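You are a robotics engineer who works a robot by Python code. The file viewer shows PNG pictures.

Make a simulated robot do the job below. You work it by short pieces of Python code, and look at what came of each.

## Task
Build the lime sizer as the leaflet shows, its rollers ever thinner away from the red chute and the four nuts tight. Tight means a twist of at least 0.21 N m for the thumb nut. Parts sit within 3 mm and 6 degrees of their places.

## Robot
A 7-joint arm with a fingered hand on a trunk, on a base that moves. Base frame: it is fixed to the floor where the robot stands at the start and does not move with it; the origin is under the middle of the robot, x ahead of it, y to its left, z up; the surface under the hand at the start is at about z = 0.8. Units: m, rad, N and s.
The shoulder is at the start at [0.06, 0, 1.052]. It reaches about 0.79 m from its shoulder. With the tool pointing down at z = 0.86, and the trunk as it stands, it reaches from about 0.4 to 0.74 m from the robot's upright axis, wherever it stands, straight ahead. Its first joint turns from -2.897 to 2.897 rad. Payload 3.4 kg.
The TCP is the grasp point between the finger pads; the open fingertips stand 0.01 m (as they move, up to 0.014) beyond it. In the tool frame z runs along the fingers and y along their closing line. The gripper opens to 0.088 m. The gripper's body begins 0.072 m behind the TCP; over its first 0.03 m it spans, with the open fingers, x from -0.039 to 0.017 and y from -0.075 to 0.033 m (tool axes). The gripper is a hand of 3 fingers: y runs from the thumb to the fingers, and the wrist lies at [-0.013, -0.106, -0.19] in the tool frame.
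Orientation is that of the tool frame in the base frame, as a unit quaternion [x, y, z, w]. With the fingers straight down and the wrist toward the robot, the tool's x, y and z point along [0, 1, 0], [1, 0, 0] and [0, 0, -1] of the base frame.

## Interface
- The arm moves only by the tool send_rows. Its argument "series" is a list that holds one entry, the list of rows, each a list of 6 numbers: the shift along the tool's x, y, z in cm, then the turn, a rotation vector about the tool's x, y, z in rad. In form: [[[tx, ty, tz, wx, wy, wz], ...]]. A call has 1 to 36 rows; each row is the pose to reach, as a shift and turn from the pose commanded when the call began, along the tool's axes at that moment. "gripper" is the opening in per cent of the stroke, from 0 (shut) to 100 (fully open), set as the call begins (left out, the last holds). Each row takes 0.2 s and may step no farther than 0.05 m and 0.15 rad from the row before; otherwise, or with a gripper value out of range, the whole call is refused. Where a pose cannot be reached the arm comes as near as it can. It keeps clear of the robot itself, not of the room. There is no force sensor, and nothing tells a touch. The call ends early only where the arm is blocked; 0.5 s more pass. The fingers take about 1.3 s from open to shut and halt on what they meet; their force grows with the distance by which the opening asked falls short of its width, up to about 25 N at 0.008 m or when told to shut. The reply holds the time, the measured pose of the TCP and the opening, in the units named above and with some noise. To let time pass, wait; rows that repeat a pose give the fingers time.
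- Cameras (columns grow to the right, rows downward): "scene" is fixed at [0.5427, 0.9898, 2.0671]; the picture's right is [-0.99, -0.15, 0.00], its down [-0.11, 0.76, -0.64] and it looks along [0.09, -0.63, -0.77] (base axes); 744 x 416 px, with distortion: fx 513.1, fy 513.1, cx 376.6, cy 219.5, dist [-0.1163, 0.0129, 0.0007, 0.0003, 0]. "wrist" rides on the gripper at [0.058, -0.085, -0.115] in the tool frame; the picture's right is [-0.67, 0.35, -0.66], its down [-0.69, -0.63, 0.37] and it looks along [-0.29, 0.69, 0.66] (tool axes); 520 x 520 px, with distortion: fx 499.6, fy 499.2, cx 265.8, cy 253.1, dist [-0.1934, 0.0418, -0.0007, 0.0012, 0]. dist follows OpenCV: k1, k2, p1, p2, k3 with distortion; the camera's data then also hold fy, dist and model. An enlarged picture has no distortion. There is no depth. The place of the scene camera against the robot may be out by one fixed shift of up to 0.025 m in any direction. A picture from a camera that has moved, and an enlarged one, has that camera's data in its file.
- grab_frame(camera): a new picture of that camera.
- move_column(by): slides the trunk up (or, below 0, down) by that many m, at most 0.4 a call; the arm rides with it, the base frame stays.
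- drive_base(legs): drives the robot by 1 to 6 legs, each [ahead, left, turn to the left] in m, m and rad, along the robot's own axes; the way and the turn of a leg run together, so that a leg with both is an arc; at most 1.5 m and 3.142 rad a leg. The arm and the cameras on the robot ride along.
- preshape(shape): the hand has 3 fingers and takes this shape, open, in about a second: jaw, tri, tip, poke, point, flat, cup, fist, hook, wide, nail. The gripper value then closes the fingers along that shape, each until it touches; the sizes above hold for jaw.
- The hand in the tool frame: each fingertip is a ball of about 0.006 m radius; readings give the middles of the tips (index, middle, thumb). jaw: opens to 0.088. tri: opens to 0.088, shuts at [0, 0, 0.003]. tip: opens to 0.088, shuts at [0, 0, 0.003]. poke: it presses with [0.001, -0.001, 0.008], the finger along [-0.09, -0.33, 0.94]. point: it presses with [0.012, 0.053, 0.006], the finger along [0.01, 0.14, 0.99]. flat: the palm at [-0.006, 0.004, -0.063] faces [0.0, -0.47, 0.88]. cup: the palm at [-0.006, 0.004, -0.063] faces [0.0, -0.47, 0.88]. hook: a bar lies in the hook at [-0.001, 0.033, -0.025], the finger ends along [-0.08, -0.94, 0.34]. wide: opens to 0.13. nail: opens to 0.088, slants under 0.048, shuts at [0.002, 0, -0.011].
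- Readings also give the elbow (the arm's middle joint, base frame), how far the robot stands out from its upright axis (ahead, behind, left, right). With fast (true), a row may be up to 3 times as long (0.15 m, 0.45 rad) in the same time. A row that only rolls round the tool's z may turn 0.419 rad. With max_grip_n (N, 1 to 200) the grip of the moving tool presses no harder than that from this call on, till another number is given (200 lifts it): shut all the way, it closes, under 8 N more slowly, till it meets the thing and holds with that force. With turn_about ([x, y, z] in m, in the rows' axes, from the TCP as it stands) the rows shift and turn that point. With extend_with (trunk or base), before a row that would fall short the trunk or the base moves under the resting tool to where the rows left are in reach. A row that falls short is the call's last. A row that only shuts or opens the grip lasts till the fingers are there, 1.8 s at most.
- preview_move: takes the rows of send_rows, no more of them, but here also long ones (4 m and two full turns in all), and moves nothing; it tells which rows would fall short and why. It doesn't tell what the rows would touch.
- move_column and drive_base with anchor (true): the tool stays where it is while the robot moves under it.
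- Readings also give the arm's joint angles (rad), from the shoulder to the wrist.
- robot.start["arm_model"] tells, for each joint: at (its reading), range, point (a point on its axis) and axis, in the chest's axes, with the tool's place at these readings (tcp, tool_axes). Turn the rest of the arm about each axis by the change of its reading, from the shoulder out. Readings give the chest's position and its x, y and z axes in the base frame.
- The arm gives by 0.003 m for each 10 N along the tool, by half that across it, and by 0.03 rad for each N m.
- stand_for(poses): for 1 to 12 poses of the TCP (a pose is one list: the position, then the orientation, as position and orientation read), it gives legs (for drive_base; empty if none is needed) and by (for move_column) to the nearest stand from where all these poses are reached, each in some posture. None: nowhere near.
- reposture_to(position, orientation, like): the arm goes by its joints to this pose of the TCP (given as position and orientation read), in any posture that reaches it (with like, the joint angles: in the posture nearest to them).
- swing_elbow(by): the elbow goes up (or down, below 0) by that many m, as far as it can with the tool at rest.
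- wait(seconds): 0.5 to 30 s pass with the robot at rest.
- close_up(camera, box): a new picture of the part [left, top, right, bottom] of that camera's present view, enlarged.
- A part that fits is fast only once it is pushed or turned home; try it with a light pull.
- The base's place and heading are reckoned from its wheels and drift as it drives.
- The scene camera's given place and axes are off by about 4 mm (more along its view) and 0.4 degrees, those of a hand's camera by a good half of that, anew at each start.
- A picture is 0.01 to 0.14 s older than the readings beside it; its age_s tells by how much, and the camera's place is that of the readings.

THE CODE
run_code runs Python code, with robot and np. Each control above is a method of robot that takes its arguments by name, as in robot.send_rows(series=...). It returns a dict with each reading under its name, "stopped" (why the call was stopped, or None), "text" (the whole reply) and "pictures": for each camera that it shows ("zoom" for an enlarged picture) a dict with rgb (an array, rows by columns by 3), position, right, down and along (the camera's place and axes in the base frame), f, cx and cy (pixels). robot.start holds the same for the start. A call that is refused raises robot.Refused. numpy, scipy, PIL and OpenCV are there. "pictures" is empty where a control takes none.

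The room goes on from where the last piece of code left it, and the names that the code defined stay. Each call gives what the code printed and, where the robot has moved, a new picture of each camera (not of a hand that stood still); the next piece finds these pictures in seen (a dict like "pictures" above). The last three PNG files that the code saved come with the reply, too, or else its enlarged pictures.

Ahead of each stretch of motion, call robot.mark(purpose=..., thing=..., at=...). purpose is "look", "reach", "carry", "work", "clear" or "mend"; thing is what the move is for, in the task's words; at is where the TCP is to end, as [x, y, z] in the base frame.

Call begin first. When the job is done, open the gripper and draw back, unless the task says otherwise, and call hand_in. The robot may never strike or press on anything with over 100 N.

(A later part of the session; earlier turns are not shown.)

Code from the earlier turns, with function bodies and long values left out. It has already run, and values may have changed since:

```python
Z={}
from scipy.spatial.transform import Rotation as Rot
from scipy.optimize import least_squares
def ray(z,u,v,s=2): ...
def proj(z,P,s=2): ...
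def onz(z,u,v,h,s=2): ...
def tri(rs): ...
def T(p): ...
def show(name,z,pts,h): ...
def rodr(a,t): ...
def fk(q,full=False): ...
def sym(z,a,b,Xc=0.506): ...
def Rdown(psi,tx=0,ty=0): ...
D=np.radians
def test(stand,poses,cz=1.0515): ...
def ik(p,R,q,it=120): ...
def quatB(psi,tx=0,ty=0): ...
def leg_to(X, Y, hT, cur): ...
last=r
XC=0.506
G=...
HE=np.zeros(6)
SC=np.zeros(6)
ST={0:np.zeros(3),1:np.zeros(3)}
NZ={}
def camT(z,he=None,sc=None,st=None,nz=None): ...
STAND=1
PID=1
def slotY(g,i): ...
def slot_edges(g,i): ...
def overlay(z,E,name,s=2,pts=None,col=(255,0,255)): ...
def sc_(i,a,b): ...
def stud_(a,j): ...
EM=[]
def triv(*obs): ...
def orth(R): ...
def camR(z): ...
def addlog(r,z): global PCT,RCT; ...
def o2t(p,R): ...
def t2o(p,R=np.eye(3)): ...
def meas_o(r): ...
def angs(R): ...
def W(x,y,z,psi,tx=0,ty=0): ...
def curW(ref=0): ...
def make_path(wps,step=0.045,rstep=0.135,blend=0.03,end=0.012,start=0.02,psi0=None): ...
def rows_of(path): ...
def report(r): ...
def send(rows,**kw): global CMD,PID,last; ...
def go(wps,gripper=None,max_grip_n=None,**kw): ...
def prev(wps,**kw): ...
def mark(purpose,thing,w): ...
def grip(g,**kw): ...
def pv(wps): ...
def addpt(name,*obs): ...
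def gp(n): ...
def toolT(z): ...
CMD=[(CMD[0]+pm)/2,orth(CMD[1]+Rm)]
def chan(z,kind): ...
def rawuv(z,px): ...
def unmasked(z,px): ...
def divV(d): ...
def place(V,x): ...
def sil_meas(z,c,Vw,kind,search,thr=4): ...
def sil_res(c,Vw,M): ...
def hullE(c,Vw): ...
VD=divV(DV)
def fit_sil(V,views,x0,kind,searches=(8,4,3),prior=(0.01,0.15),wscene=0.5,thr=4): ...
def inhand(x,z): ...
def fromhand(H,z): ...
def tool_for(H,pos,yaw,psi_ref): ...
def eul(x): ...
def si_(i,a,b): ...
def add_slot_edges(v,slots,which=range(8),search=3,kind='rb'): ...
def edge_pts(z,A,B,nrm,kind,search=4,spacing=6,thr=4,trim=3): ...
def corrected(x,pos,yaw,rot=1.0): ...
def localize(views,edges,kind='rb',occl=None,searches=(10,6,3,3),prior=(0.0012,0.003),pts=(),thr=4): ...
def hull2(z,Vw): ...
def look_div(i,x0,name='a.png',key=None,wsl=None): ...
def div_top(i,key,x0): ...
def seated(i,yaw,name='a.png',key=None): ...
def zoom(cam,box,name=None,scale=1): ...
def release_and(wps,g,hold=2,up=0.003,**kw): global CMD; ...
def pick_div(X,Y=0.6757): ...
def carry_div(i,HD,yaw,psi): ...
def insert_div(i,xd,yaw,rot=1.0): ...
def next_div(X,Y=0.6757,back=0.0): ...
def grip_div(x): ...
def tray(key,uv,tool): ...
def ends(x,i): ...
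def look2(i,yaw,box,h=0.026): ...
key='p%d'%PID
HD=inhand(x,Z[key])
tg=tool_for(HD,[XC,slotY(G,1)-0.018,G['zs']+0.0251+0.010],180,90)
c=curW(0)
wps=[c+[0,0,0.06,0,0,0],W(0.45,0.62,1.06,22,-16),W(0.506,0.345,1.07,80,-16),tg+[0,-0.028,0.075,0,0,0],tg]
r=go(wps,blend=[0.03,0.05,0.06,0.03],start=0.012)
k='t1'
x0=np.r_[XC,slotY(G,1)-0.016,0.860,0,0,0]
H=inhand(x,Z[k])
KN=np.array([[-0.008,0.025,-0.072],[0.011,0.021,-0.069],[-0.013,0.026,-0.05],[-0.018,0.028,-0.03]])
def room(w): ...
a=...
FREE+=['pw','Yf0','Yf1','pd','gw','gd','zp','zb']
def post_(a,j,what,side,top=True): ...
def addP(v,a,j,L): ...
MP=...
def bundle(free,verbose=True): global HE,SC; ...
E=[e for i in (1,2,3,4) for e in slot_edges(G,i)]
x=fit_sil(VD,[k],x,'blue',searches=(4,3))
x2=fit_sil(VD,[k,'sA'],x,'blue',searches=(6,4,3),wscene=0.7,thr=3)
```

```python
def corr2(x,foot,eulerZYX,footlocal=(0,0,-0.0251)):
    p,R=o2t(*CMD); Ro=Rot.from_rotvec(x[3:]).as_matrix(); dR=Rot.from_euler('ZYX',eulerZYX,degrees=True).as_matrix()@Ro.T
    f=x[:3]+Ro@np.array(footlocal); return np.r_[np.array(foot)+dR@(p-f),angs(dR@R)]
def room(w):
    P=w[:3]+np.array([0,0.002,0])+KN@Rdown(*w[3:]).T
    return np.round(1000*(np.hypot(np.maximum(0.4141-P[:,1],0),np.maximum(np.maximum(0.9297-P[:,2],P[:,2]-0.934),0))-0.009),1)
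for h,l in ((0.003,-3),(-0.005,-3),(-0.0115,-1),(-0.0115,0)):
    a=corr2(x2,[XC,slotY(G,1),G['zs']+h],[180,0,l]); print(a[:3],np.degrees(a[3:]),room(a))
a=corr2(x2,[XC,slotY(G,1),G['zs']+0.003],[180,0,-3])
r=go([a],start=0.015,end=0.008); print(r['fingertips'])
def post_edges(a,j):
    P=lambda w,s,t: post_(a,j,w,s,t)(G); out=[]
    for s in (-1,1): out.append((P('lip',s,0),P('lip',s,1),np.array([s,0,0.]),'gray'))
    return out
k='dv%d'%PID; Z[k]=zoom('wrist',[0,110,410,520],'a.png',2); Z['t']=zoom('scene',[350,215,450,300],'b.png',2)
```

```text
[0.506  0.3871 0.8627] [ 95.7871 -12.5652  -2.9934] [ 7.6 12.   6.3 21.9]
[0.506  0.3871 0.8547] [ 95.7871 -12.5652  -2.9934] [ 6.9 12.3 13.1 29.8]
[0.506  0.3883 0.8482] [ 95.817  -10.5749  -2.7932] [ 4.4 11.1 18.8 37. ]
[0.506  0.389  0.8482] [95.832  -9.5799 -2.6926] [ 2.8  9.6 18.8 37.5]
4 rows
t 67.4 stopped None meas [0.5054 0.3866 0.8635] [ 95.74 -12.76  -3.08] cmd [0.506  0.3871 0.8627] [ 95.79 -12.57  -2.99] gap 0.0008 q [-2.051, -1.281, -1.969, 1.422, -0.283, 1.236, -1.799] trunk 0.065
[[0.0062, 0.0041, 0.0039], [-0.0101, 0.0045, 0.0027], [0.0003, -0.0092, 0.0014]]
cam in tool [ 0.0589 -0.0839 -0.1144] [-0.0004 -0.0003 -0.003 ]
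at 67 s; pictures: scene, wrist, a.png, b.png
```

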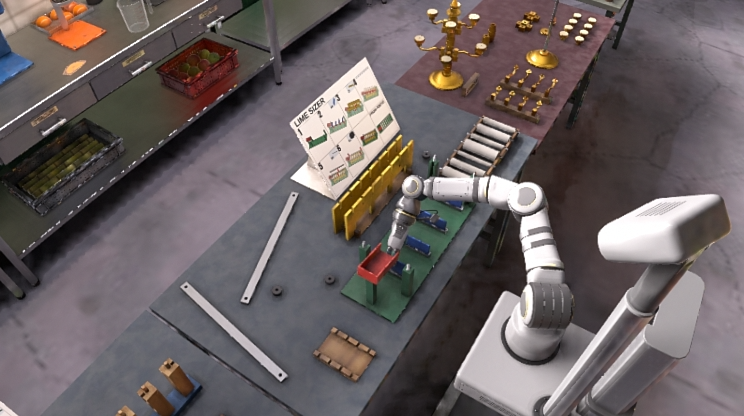

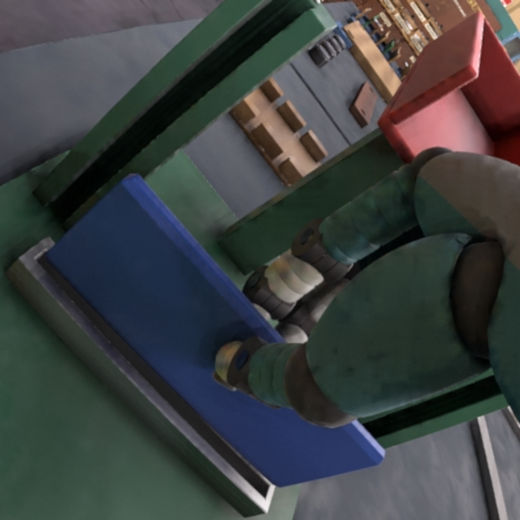

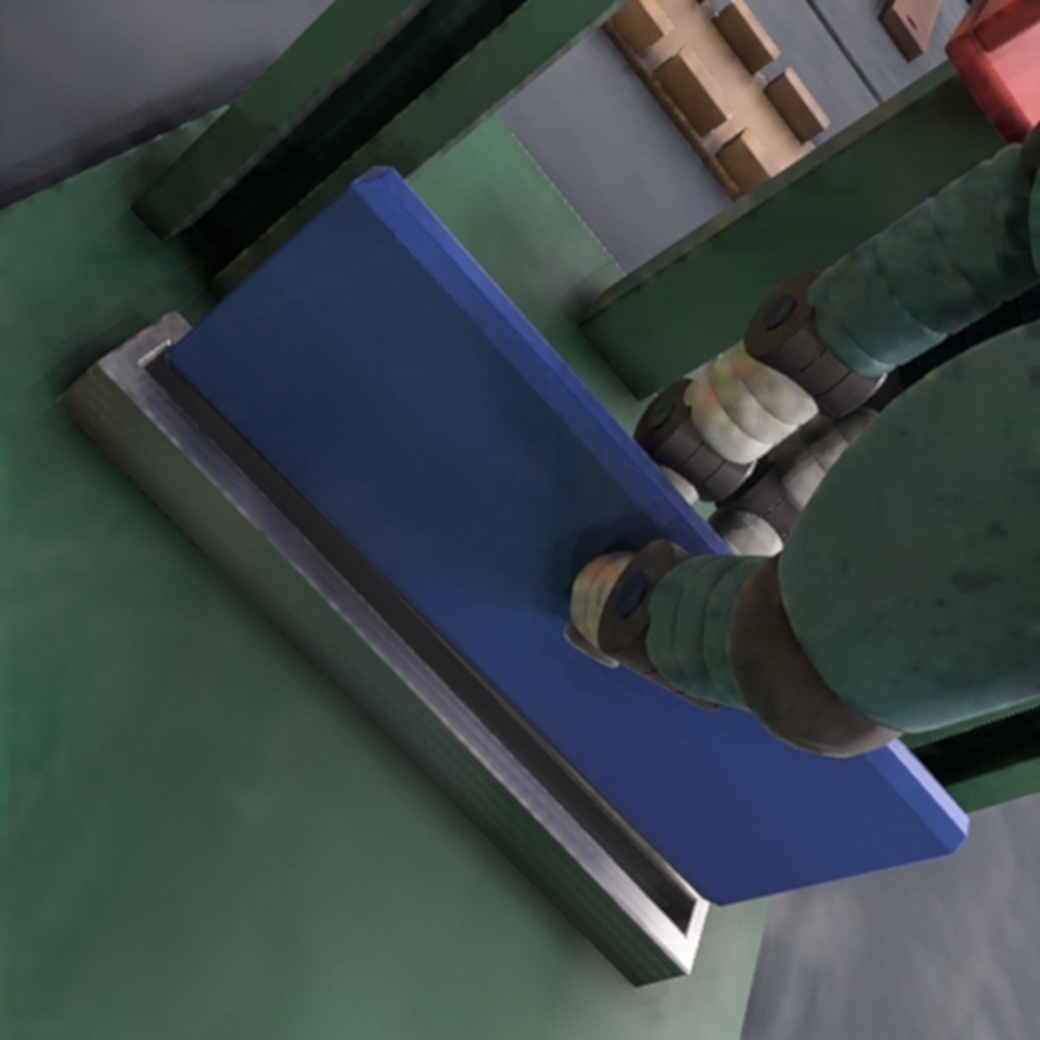

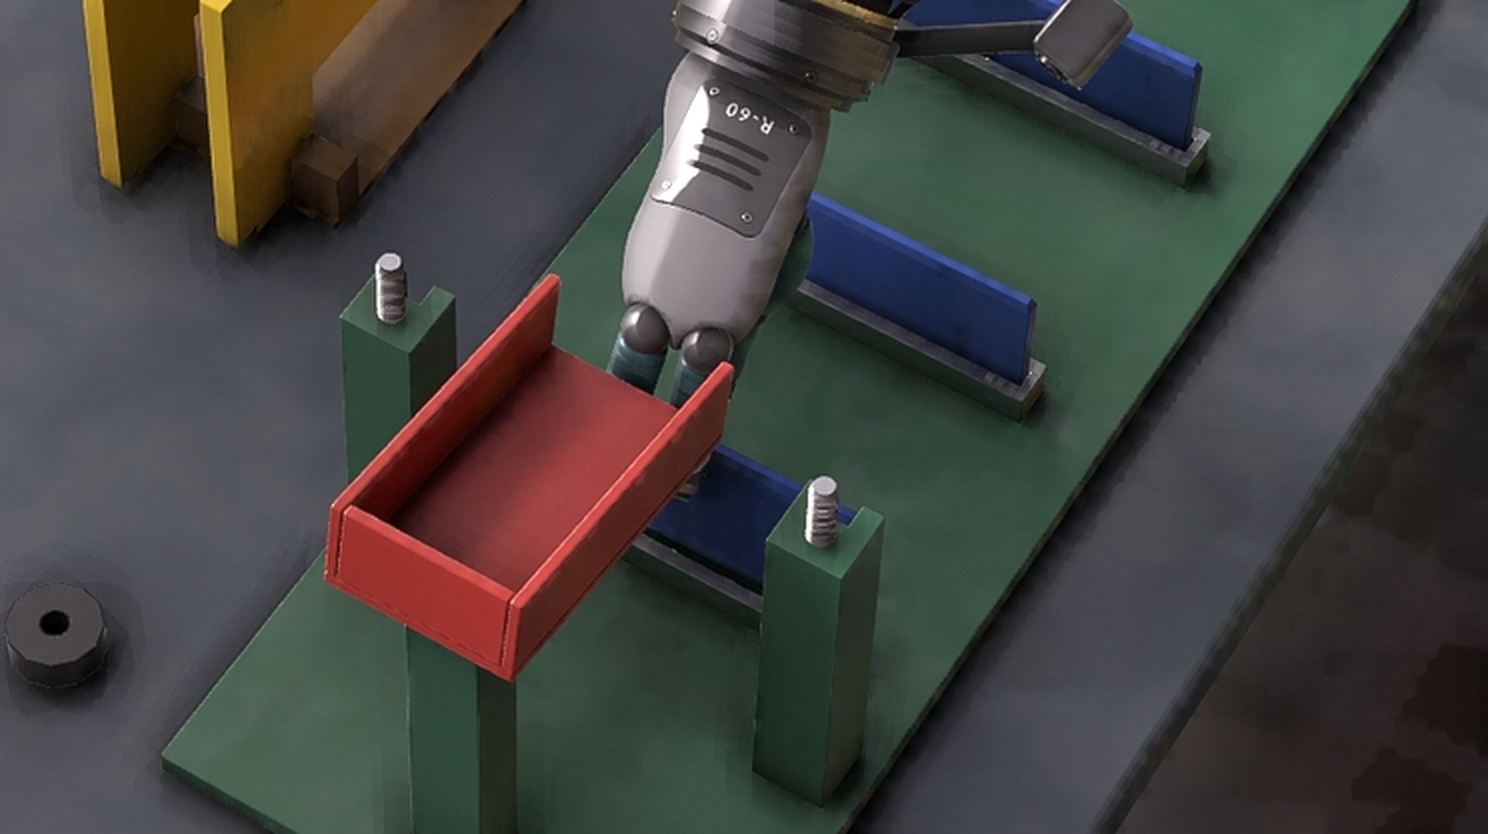

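```python
x=fit_sil(VD,[k],fromhand(H,Z[k]),'blue',searches=(12,6,3,3)); H=inhand(x,Z[k])
pts=[(k,sc_(1,-1,1)(G),(174,311)),(k,sc_(1,-1,-1)(G),(101,363)),(k,sc_(1,1,-1)(G),(689,973)),(k,si_(1,1,-1)(G),(685,934)),(k,post_(-1,1,'face',-1,0)(G),(132,207)),(k,post_(-1,1,'lip',-1,0)(G),(163,239)),(k,gp('chb'),(946,49))]
localize([k],slot_edges(G,1),occl={k:hull2(Z[k],place(VD,x))},pts=pts,searches=(6,3,3)); x=fromhand(H,Z[k]); print(eul(x),ends(x,1))
overlay(Z[k],E+hullE(camT(Z[k]),place(VD,x)),'a.png')
```

```text
fit [0.505  0.3879 0.8507] rms 0.51 n 148 sd [0.     0.0002 0.0001 0.0048 0.0045 0.0031]
loc [ 0.0013  0.0007  0.0008 -0.0009  0.0021  0.0013] rms 0.85 n 176
[-179.02    0.99   -4.25] [0.5622 3.4586 3.4571 0.5978 1.398  1.382 ]
at 67 s; pictures: a.png
```

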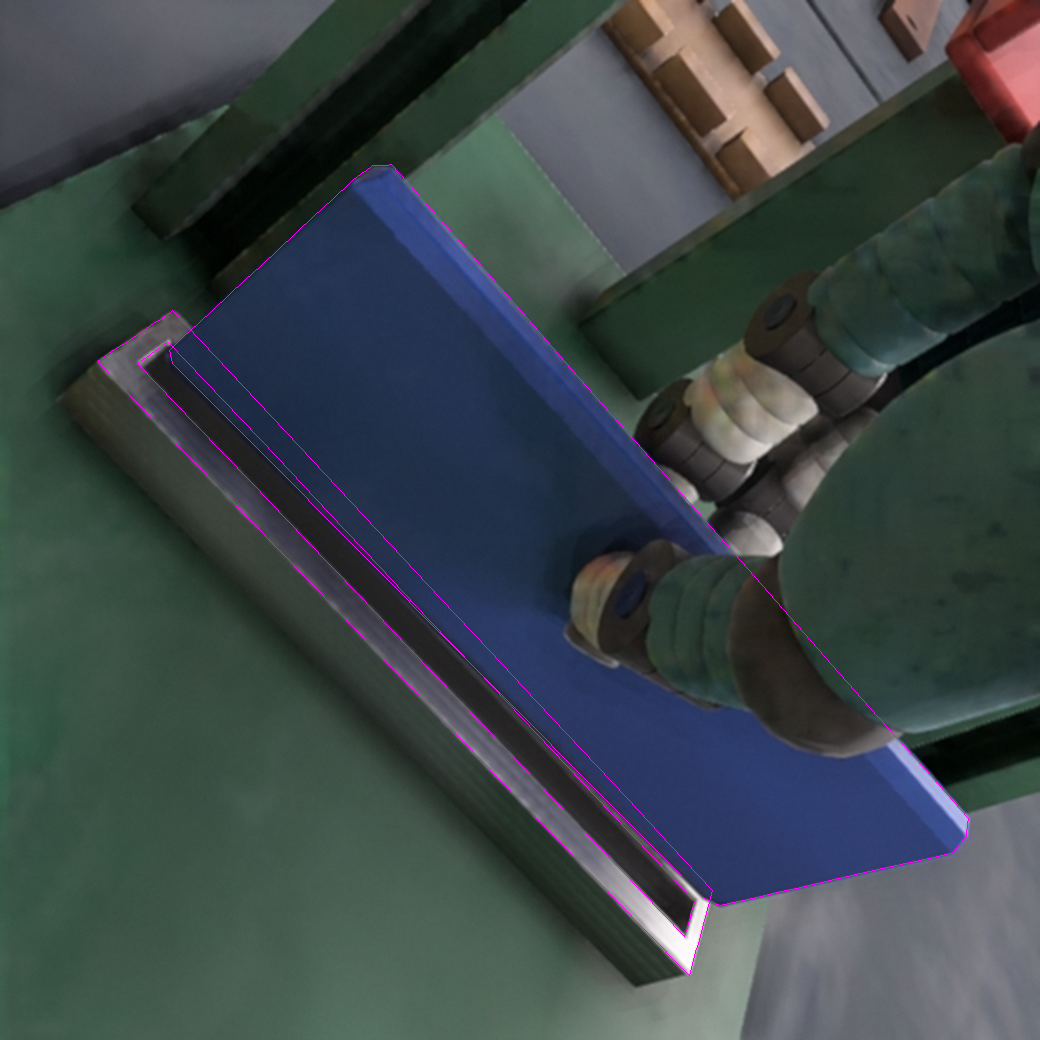

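```python
def fit_pts(V,obs,x0,extra=None):
    C={v:camT(Z[v]) for v,_,_ in obs}
    f=lambda y: np.concatenate([(proj(C[v],place(V,y)[i])[0]-uv)/1.5 for v,i,uv in obs]+([extra(y)] if extra else []))
    s=least_squares(f,x0,x_scale=1e-3,loss='soft_l1'); print('rms',np.sqrt(np.mean(s.fun**2))); return s.x
c=camT(Z[k]); M=[m for m in sil_meas(Z[k],c,place(VD,x),'blue',3) if not({m[0],m[1]}<={1,2,5,6,9,10,13,14})]
xp=fit_pts(VD,[(k,6,(351,184)),(k,10,(166,352)),(k,11,(721,905)),(k,7,(951,853)),(k,0,(968,818))],x,extra=lambda y:sil_res(c,place(VD,y),M)); print(eul(xp),ends(xp,1))
```

```text
rms 0.612956057377841
[-179.08    1.1    -4.15] [0.7262 3.5109 3.4216 0.7637 1.5912 1.1178]
at 67 s; pictures: none, as the robot has not moved
```

```python
f=lambda h,l: corr2(xp,[XC-0.0002,slotY(G,1)+0.0002,G['zs']+h],[180,0,l])
mark('work','blue divider',f(-0.013,-1))
r=send(rows_of([f(0.003,-3.5),f(0.002,-3),f(-0.0005,-3),f(-0.004,-3)])); print(r['fingertips'])
k='dv%d'%PID; Z[k]=zoom('wrist',[0,110,410,520],'a.png',2)
```

```text
t 68.7 stopped None meas [0.5071 0.3854 0.8563] [ 94.49 -11.56  -1.99] cmd [0.5057 0.3855 0.8565] [ 94.76 -11.51  -1.79] gap 0.0008 q [-2.059, -1.281, -1.986, 1.421, -0.293, 1.218, -1.777] trunk 0.065
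[[0.0059, 0.005, 0.0036], [-0.0101, 0.0045, 0.0027], [0.0, -0.0078, 0.0016]]
cam in tool [ 0.0593 -0.0826 -0.1136] [ 0.0032  0.0022 -0.0022]
at 69 s; pictures: scene, wrist, a.png
```

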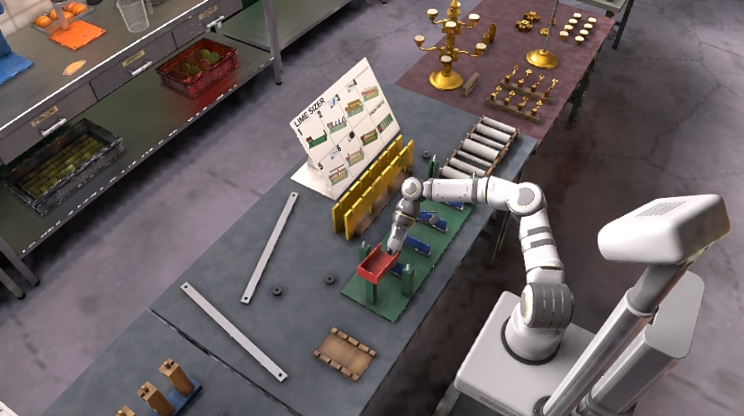

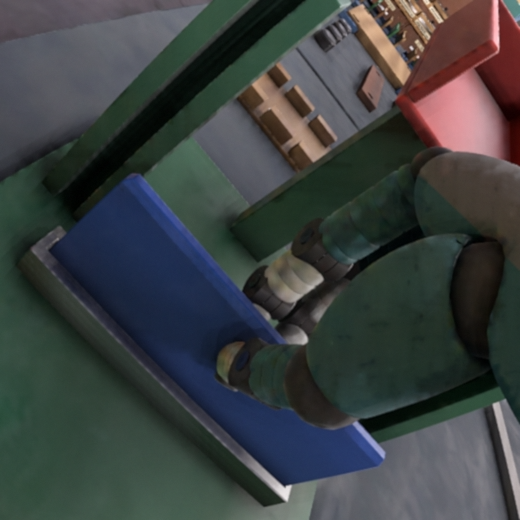

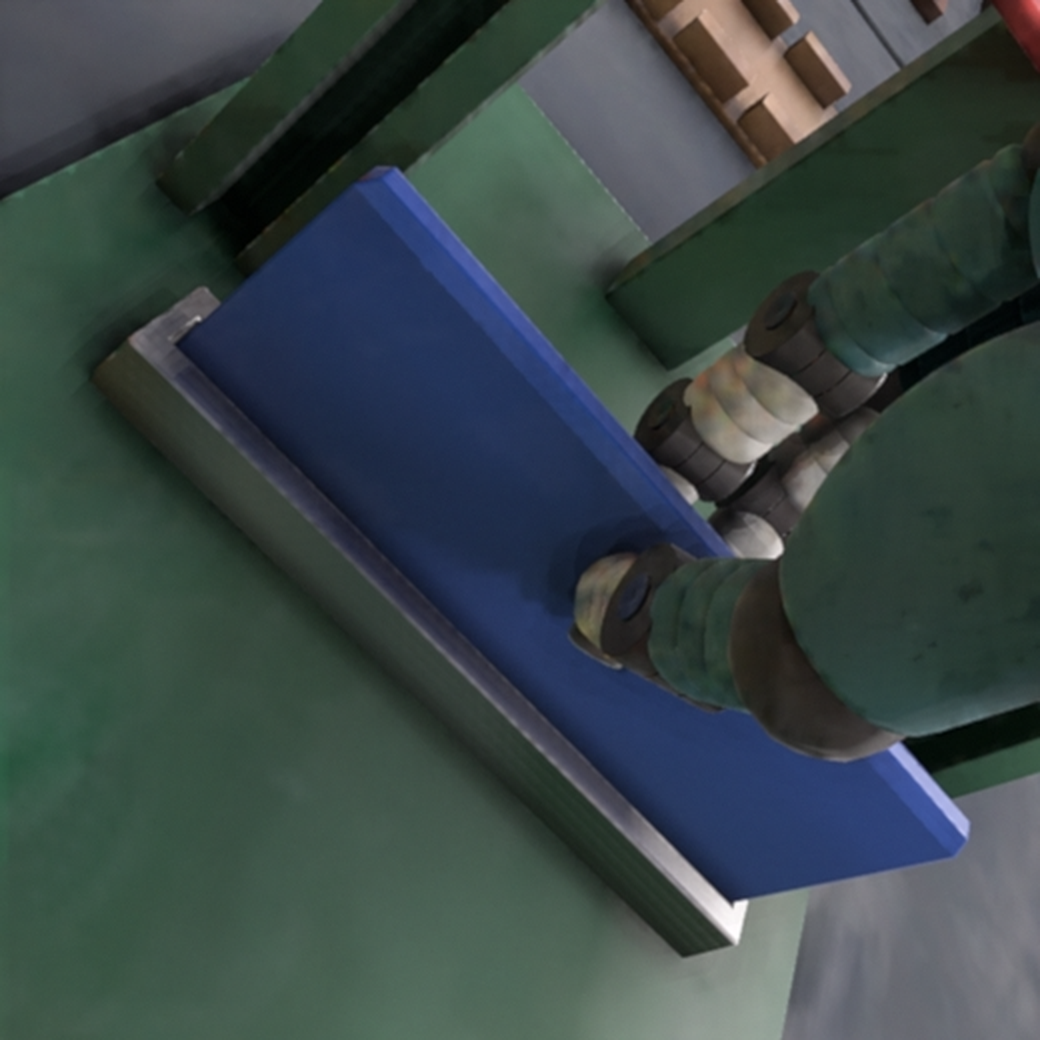

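```python
c=curW(D(90)); d=np.array([0,0.0016,-0.0093,0,D(1.8),0])
r=send(rows_of([c+d*0.35,c+d*0.7,c+d])); print(r['fingertips'],room(c+d))
x=seated(1,180); Z['t']=zoom('scene',[350,215,450,300],'b.png',2)
```

```text
t 69.6 stopped None meas [0.5068 0.3859 0.8483] [94.51 -9.89 -1.83] cmd [0.5057 0.3871 0.8472] [94.76 -9.71 -1.79] gap 0.0012 q [-2.07, -1.278, -2.0, 1.433, -0.314, 1.192, -1.768] trunk 0.065
[[0.0059, 0.005, 0.0036], [-0.0101, 0.0045, 0.0027], [0.0, -0.0078, 0.0016]] [ 5.  11.5 20.3 38.7]
cam in tool [ 0.058  -0.0831 -0.1146] [-0.0002  0.0021 -0.0018]
loc [-0.0009  0.     -0.0002 -0.0013  0.0001 -0.0007] rms 0.45 n 157
divider [0.5064 0.3875 0.8368] [179.79   0.1   -2.73] depth mm 12.421398853268308 in hand [ 0.0005 -0.0036  0.0112] tool [0.5063 0.3891 0.8485]
at 70 s; pictures: scene, wrist, a.png, b.png
```

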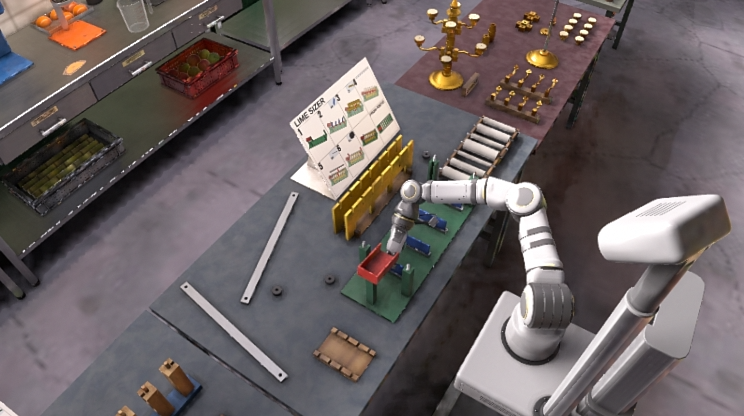

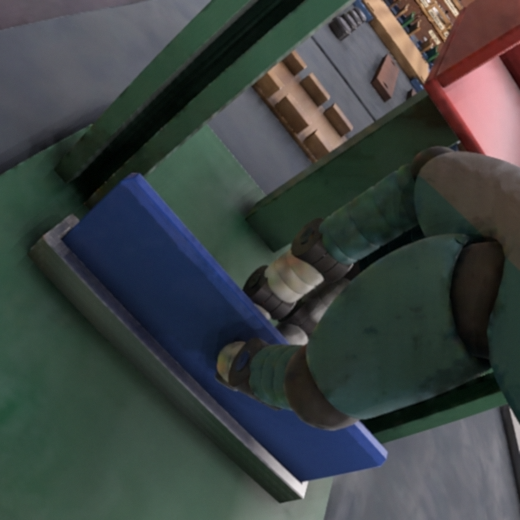

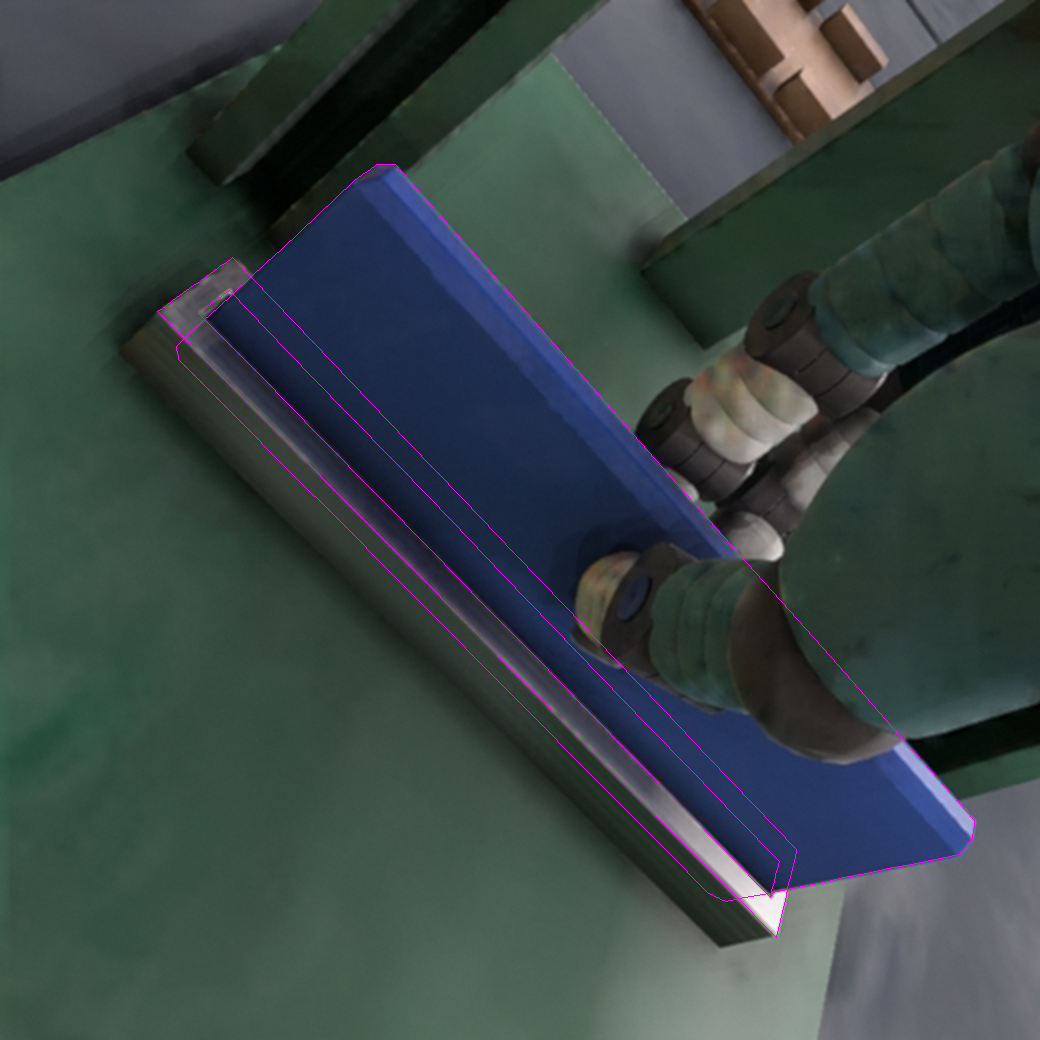

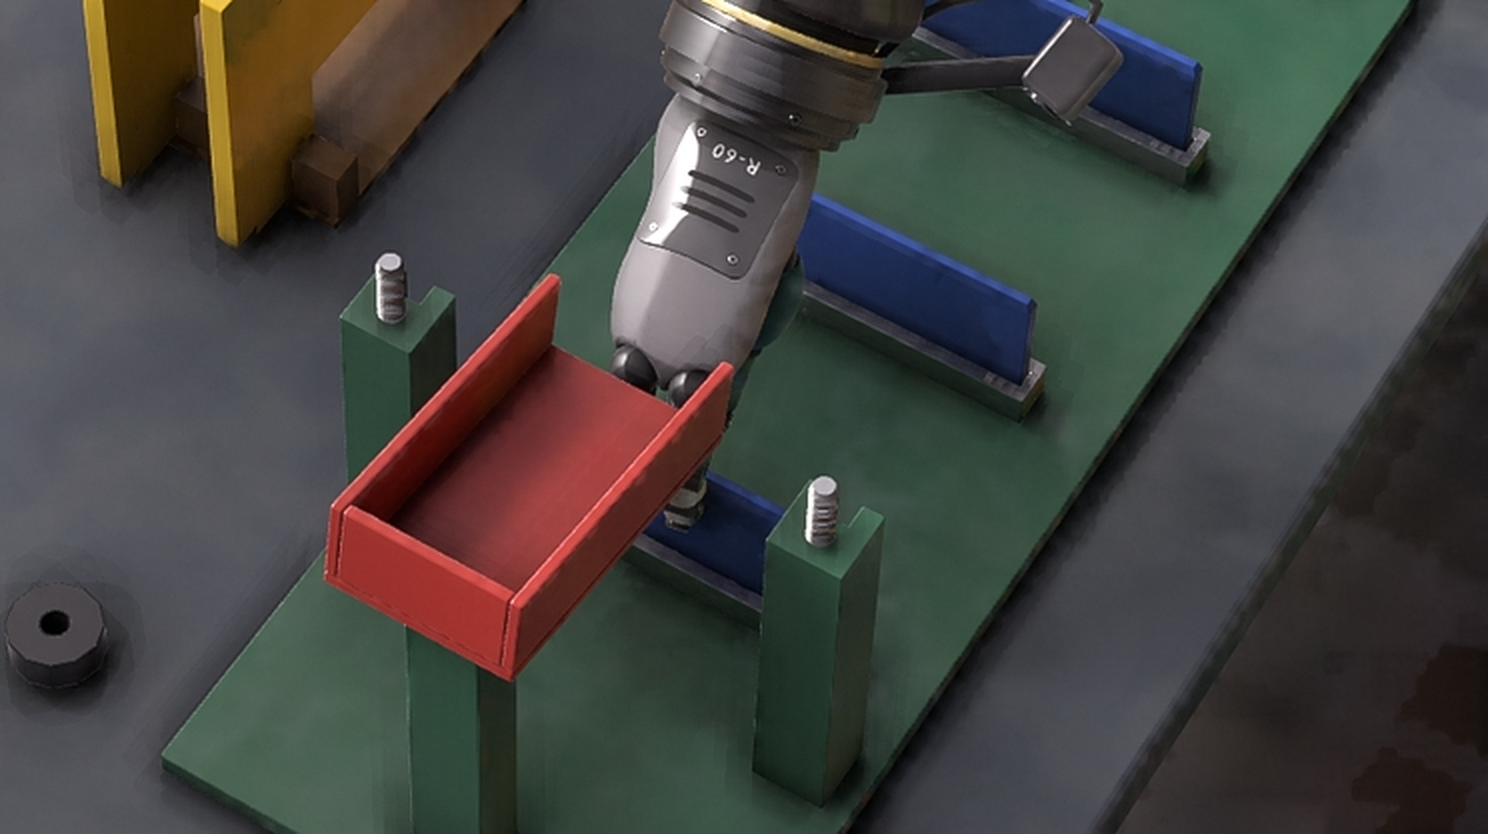

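```python
c=curW(D(90)); r=send(rows_of([c+[0,0.0016,0.0005,0,D(-0.5),0]]))
c=curW(D(90))
wps=[np.r_[c[0],c[1]-0.001,0.864,c[3],D(-17),c[5]],np.r_[c[0],c[1]-0.004,0.879,c[3],D(-20),0],W(0.506,0.35,0.905,90,-18),W(0.506,0.33,0.96,88,-12)]
KN=np.array([[-0.008,0.025,-0.072],[0.011,0.021,-0.069],[-0.013,0.030,-0.05],[-0.018,0.034,-0.03]])
for w in make_path(wps,blend=0.008,start=0.008): print(w[:3],room(w))
mark('clear','blue divider',wps[-1])
r=release_and(wps,16,hold=2,up=0.001,blend=0.008,start=0.008,end=0.03)
Z['t']=zoom('scene',[350,215,450,300],'b.png',2); k='dv%d'%PID; Z[k]=zoom('wrist',[0,0,520,520],'a.png',2)
```

```text
t 70.1 stopped None meas [0.5066 0.3877 0.8476] [94.51 -9.91 -1.94] cmd [0.5057 0.3887 0.8477] [ 94.76 -10.21  -1.79] gap 0.0015 q [-2.068, -1.276, -2.0, 1.44, -0.314, 1.187, -1.766] trunk 0.065
[0.5057 0.3885 0.8506] [ 4.4 10.3 15.  33.4]
[0.5057 0.3882 0.8552] [ 6.8 11.6 10.3 27.9]
[0.5057 0.3877 0.8629] [12.  15.8  4.4 18.9]
[0.5058 0.3785 0.8836] [33.4 34.5 13.3  3.3]
[0.506  0.3488 0.9091] [70.8 70.6 50.1 33.3]
[0.506  0.3393 0.9343] [92.6 91.6 71.  52.1]
[0.506  0.3336 0.9501] [106.9 105.6  85.   65.8]
[0.506 0.33  0.96 ] [116.1 114.6  94.1  74.7]
9 rows
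t 72.4 stopped None meas [0.506  0.3297 0.9602] [ 87.78 -11.99  -0.29] cmd [0.506 0.33  0.96 ] [ 88. -12.   0.] gap 0.0141 q [-1.976, -1.08, -1.939, 1.302, -0.126, 1.426, -1.691] trunk 0.065
cam in tool [ 0.0589 -0.0849 -0.1157] [ 0.0023 -0.001   0.0006]
at 72 s; pictures: scene, wrist, b.png, a.png
```

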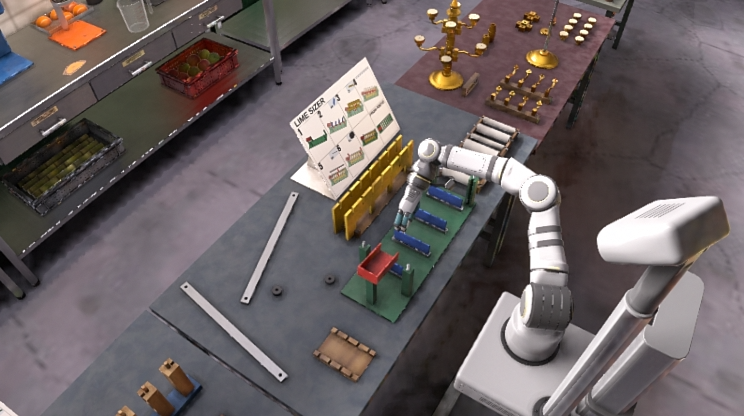

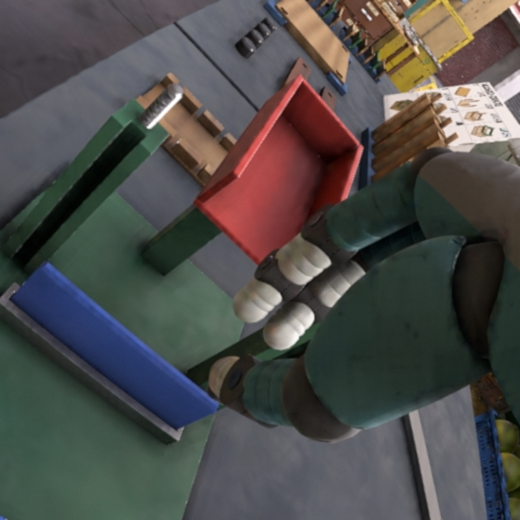

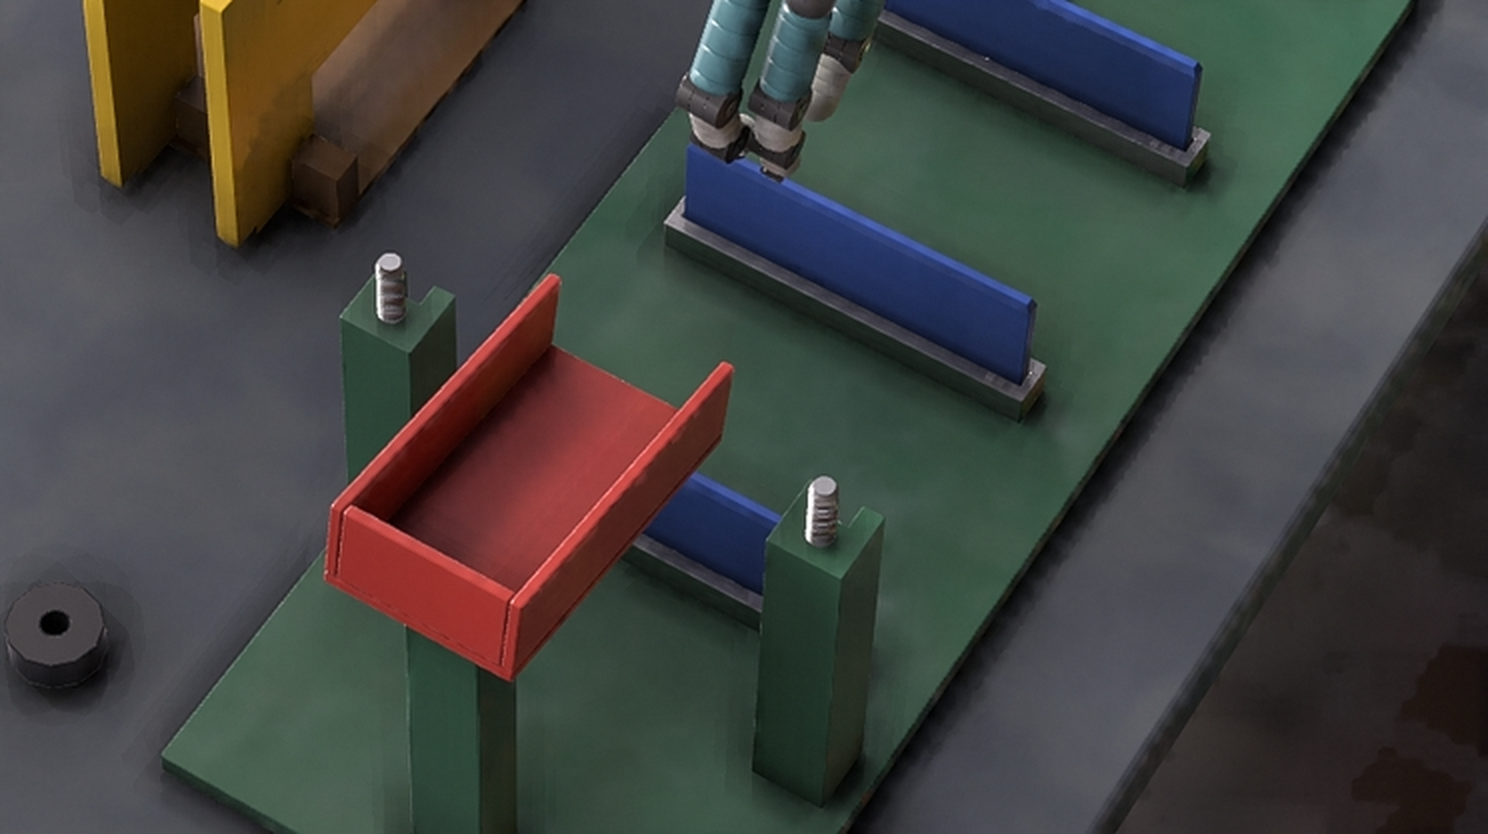

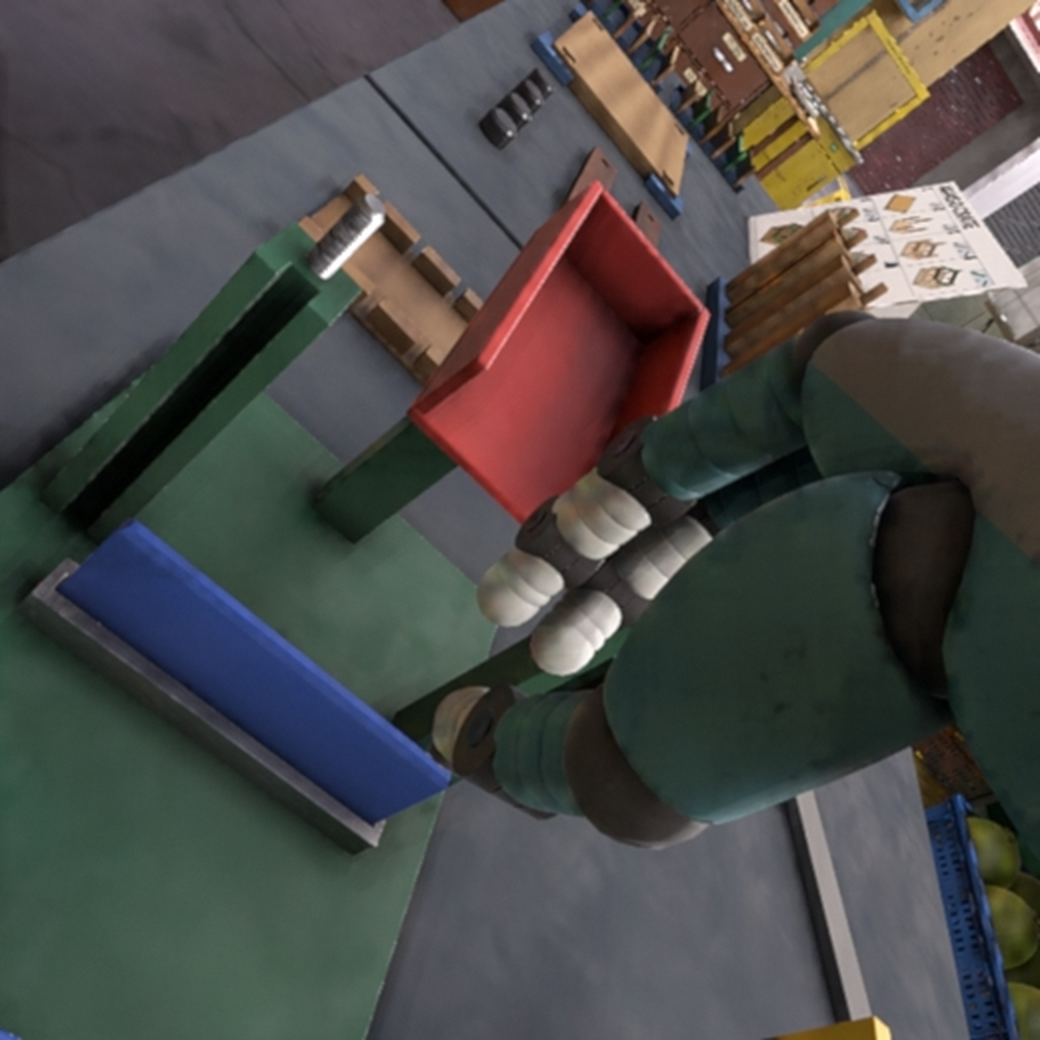

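```python
Z['dall']=zoom('scene',[365,185,475,290])
c=camT(Z['dall'])
for i in (1,2,3,4):
    A=np.array([XC-0.05,slotY(G,i)-0.0014,G['zs']-0.0124+0.0502]);B=A+[0.10 if i>1 else 0.025,0,0]
    if i==1: A=A+[0.01,0,0]
    uv=proj(c,np.array([A,B,A-[0,0,0.01]]),1); px=edge_pts(Z['dall'],uv[0],uv[1],uv[2]-uv[0],'blue',8)
    if len(px): print(i,'top offset mm',np.median([onz(c,u,v,A[2],1)[1]-A[1] for u,v in px])*1000,len(px))
Z['yA']=zoom('scene',[322,185,402,245],'a.png',2)
Z['yB']=zoom('scene',[365,132,445,192],'b.png',2)
```

```text
1 top offset mm 0.11238718668710179 2
2 top offset mm -0.22130248812235465 21
3 top offset mm -0.6060666735026587 18
4 top offset mm -0.6189725542969648 17
at 72 s; pictures: a.png, b.png
```

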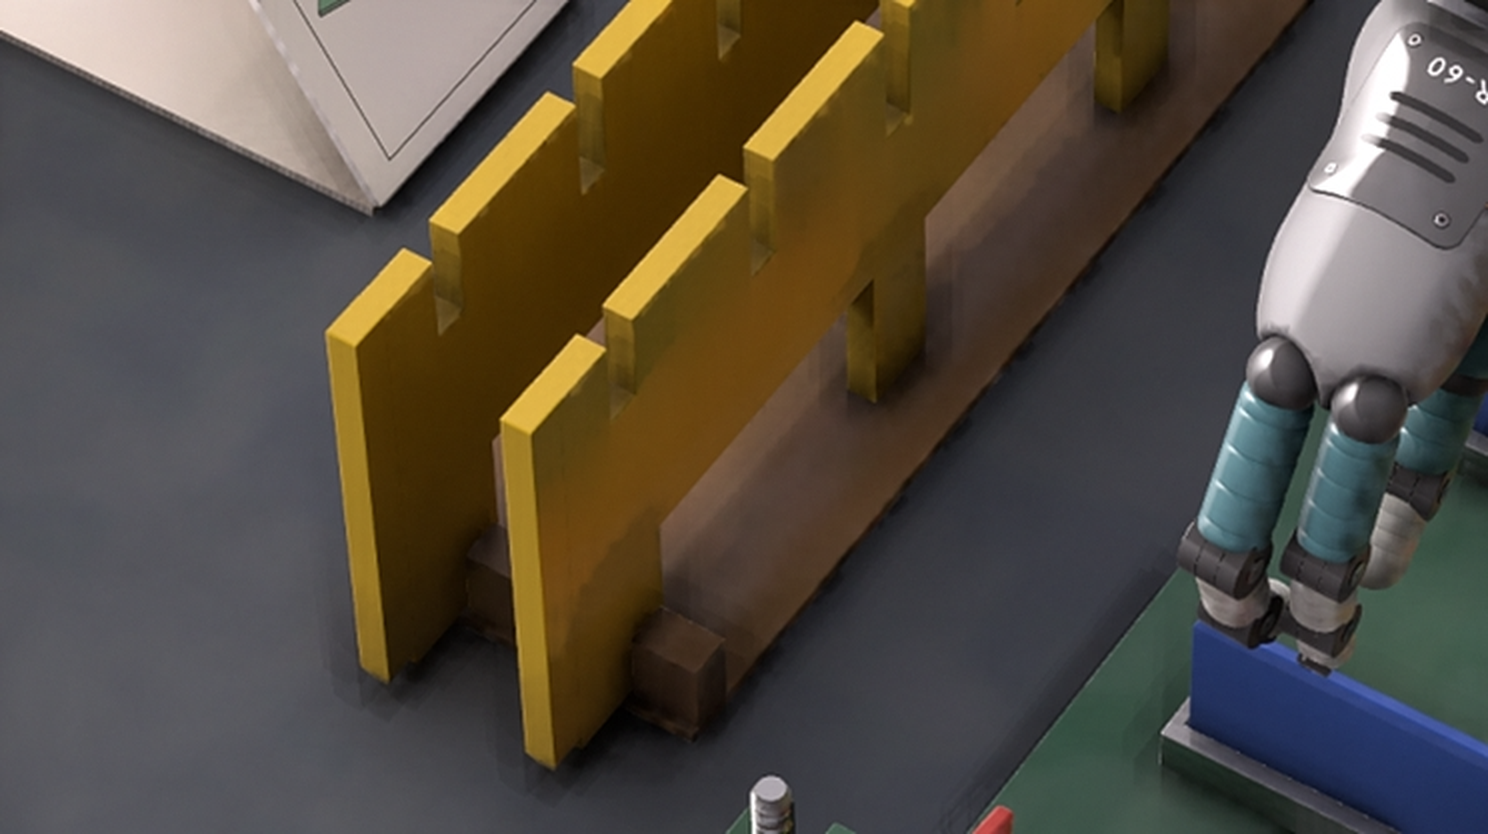

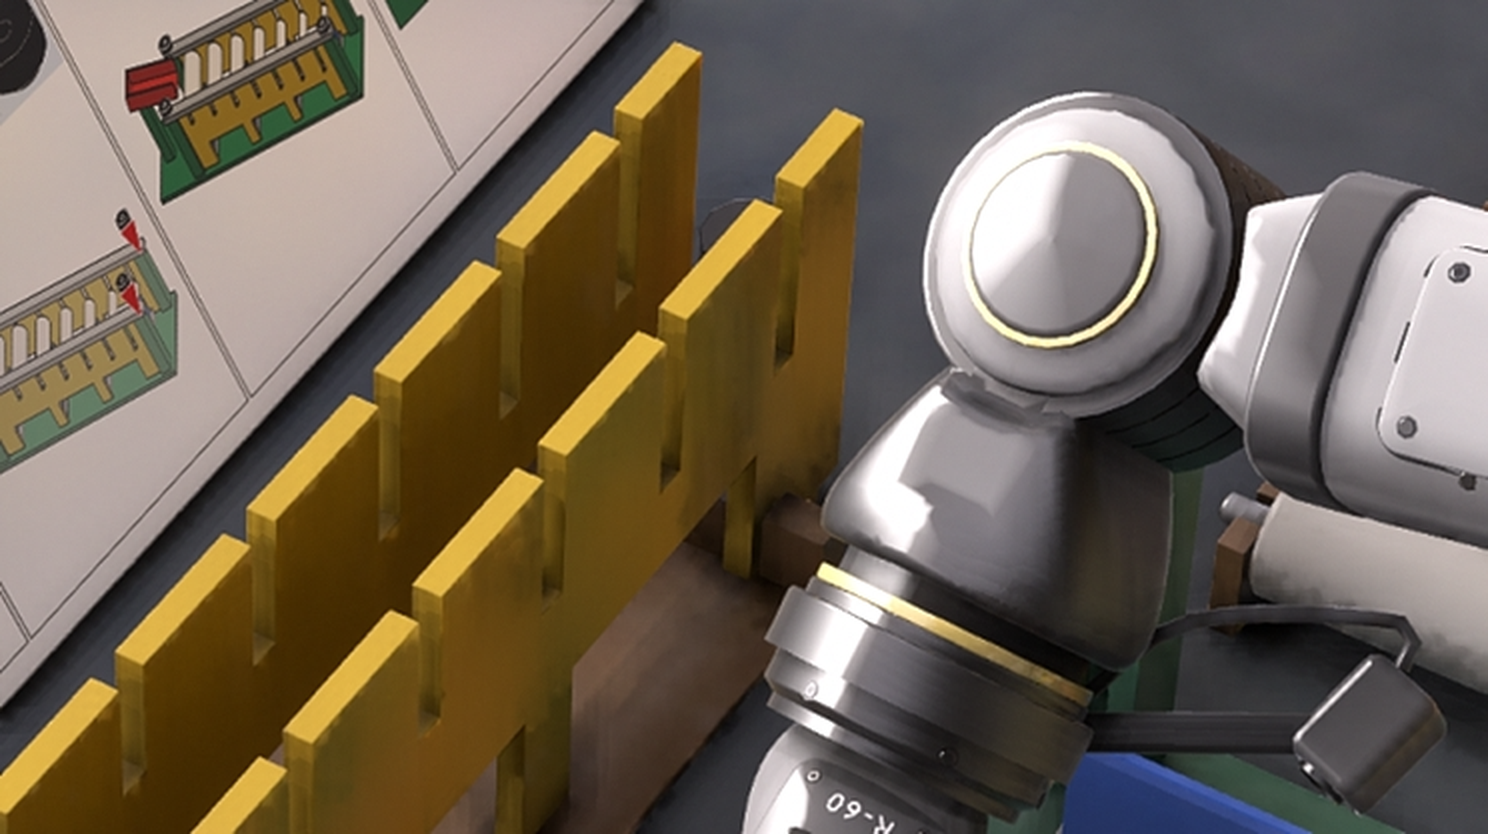

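```python
print(triv(('yA',(531,432)),('v1',(977,302))),triv(('yA',(501,418)),('v1',(989,291))),triv(('yA',(555,769)),('v1',(741,562))))
print('notch floor',triv(('yA',(612,421)),('v1',(1018,474))))
print('window',triv(('yA',(661,527)),('v1',(924,599))))
def onX(c,u,v,X,s=2):
    o,d=ray(c,u,v,s); return o+d*(X-o[0])/d[0]
cA=camT(Z['yA']); cB=camT(Z['yB']); zt=0.928
for nm,c,L in [('near A',cA,[(531,432),(501,418),(605,349),(578,335),(633,319),(603,305),(747,189),(721,175),(773,158),(743,144),(882,34),(858,20)]),
 ('near B',cB,[(863,123),(837,109),(803,187),(776,175),(782,212),(756,199),(686,318),(659,304),(665,345),(640,332),(565,454),(538,441),(542,481),(517,468),(440,597),(412,583),(418,624),(391,611),(313,741),(284,727),(285,770)]),
 ('far A',cA,[(356,346),(326,332),(431,262),(406,249)]),('far B',cB,[(703,53),(676,42),(641,120),(614,107)])]:
    print(nm); print(np.array([onz(c,*p,zt)[:2] for p in L]).T)
for c,L in [(cA,[(555,769),(570,752),(582,744),(661,527),(873,279),(875,402),(926,215),(1122,112),(612,421),(755,274),(890,136)]),(cB,[(779,377),(662,492),(542,614),(421,738),(755,459),(750,578),(574,662),(523,728)])]:
    print(np.array([onX(c,*p,0.6837)[1:] for p in L]).T)
```

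```text
(array([0.6821, 0.3612, 0.9282]), [np.float64(9.608508090142044e-05), np.float64(9.608508090152437e-05)]) (array([0.6896, 0.3614, 0.9282]), [np.float64(4.458682997531473e-05), np.float64(4.45868299754757e-05)]) (array([0.6833, 0.3601, 0.8105]), [np.float64(0.00026875334387844806), np.float64(0.00026875334387840323)])
notch floor (array([0.6871, 0.3261, 0.8977]), [np.float64(0.002676472177163159), np.float64(0.0026764721771632264)])
window (array([0.682 , 0.3175, 0.852 ]), [np.float64(0.0001466647383983178), np.float64(0.00014666473839837374)])
near A
[[0.6822 0.6897 0.6821 0.6891 0.6819 0.6894 0.682  0.689  0.6823 0.69   0.6824 0.6891]
 [0.361  0.3612 0.3338 0.3336 0.3237 0.3238 0.2799 0.2795 0.2694 0.2695 0.226  0.2253]]
near B
[[ 0.6815  0.6892  0.6822  0.6897  0.6819  0.6894  0.6824  0.6902  0.6818  0.689   0.6825  0.69    0.6824  0.6894  0.6822  0.6899  0.6819  0.6892  0.6822
   0.6899  0.6826]
 [-0.0269 -0.0279  0.0004  0.0002  0.0106  0.01    0.0541  0.0535  0.0646  0.064   0.108   0.1077  0.1183  0.1178  0.1624  0.162   0.1722  0.172   0.2153
   0.2152  0.226 ]]
far A
[[0.727  0.7346 0.7273 0.7339]
 [0.3614 0.3616 0.3336 0.3334]]
far B
[[ 0.7268  0.7344  0.727   0.7349]
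 [-0.028  -0.0279  0.0008  0.0003]]
[[0.3595 0.3537 0.3491 0.3152 0.2292 0.2292 0.2069 0.1203 0.3308 0.2757 0.2214]
 [0.8091 0.8089 0.8068 0.8483 0.8488 0.8055 0.8496 0.8049 0.9004 0.8952 0.8899]]
[[0.0038 0.0597 0.1145 0.1677 0.0138 0.0128 0.099  0.122 ]
 [0.8679 0.875  0.8806 0.8857 0.8482 0.806  0.8509 0.8485]]
at 72 s; pictures: none, as the robot has not moved
```

```python
def base_pose(r):
    x,y,h=r['robot x, y, heading']; p,R=o2t([x,y,0],Rot.from_euler('z',h).as_matrix()); return p[0],p[1],np.arctan2(R[1,0],R[0,0])
def drive_to(X,Y,hT=0,anchor=False):
    global STAND,CMD,last,PID
    x,y,h=base_pose(last); c,s=np.cos(h),np.sin(h); d=np.array([c*(X-x)+s*(Y-y),-s*(X-x)+c*(Y-y)]); t=D(hT)-h
    if abs(t)<0.02: t=0.0
    else: d=np.linalg.solve(np.array([[np.sin(t)/t,-(1-np.cos(t))/t],[(1-np.cos(t))/t,np.sin(t)/t]]),d)
    r=robot.drive_base(legs=[[float(d[0]),float(d[1]),float(t)]],**({'anchor':True} if anchor else {})); last=r; PID+=1
    ST[STAND+1]=ST[STAND].copy(); STAND+=1; CMD=list(meas_o(r)); print(r['text']); print(base_pose(r)); report(r); return r
print(base_pose(last))
mark('reach','yellow side wall',W(0.686,0.184,0.91,0))
r=drive_to(0.125,-0.075,0,anchor=True)
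Z['s2a']=zoom('wrist',[0,0,520,520],'a.png',2)
```

```text
(np.float64(0.020146192652120132), np.float64(0.4215100482297207), np.float64(0.0051645567633497045))
time_s: 81.4
position: [0.594, 0.0792, 0.9593]
orientation: [0.235, 0.966, 0.101, 0.026]
finger_gap: 0.0141
shape: jaw
fingertips: [[0.0051, 0.0125, 0.0049], [-0.0089, 0.0135, 0.0032], [-0.0003, -0.0142, 0.0017]]
joint angles: [-2.646, -0.759, -1.892, 1.868, 0.026, 0.483, -1.096]
elbow: [0.2863, -0.2035, 1.2347]
trunk travel left (down, up): [-0.524, 0.066]
robot x, y, heading: [0.0962, -0.0421, -0.437]
stands out: [0.458, 0.27, 0.366, 0.268]
chest position: [0.0958, -0.0464, 1.0514]
chest axes: [[0.9068, -0.4217, 0.0001], [0.4217, 0.9068, -0.0007], [0.0002, 0.0007, 1.0]]
cut short: leg 1
(np.float64(0.10513520806322245), np.float64(0.006015924011999256), np.float64(-0.0008354432366502362))
t 81.4 stopped None meas [0.5051 0.3263 0.9593] [ 87.64 -11.98  -0.16] cmd [0.5051 0.3263 0.9593] [ 87.64 -11.98  -0.16] gap 0.0141 q [-2.646, -0.759, -1.892, 1.868, 0.026, 0.483, -1.096] trunk 0.066
cam in tool [ 0.0596 -0.0832 -0.1144] [ 0.0031 -0.0006 -0.0032]
at 81 s; pictures: scene, wrist, a.png
```

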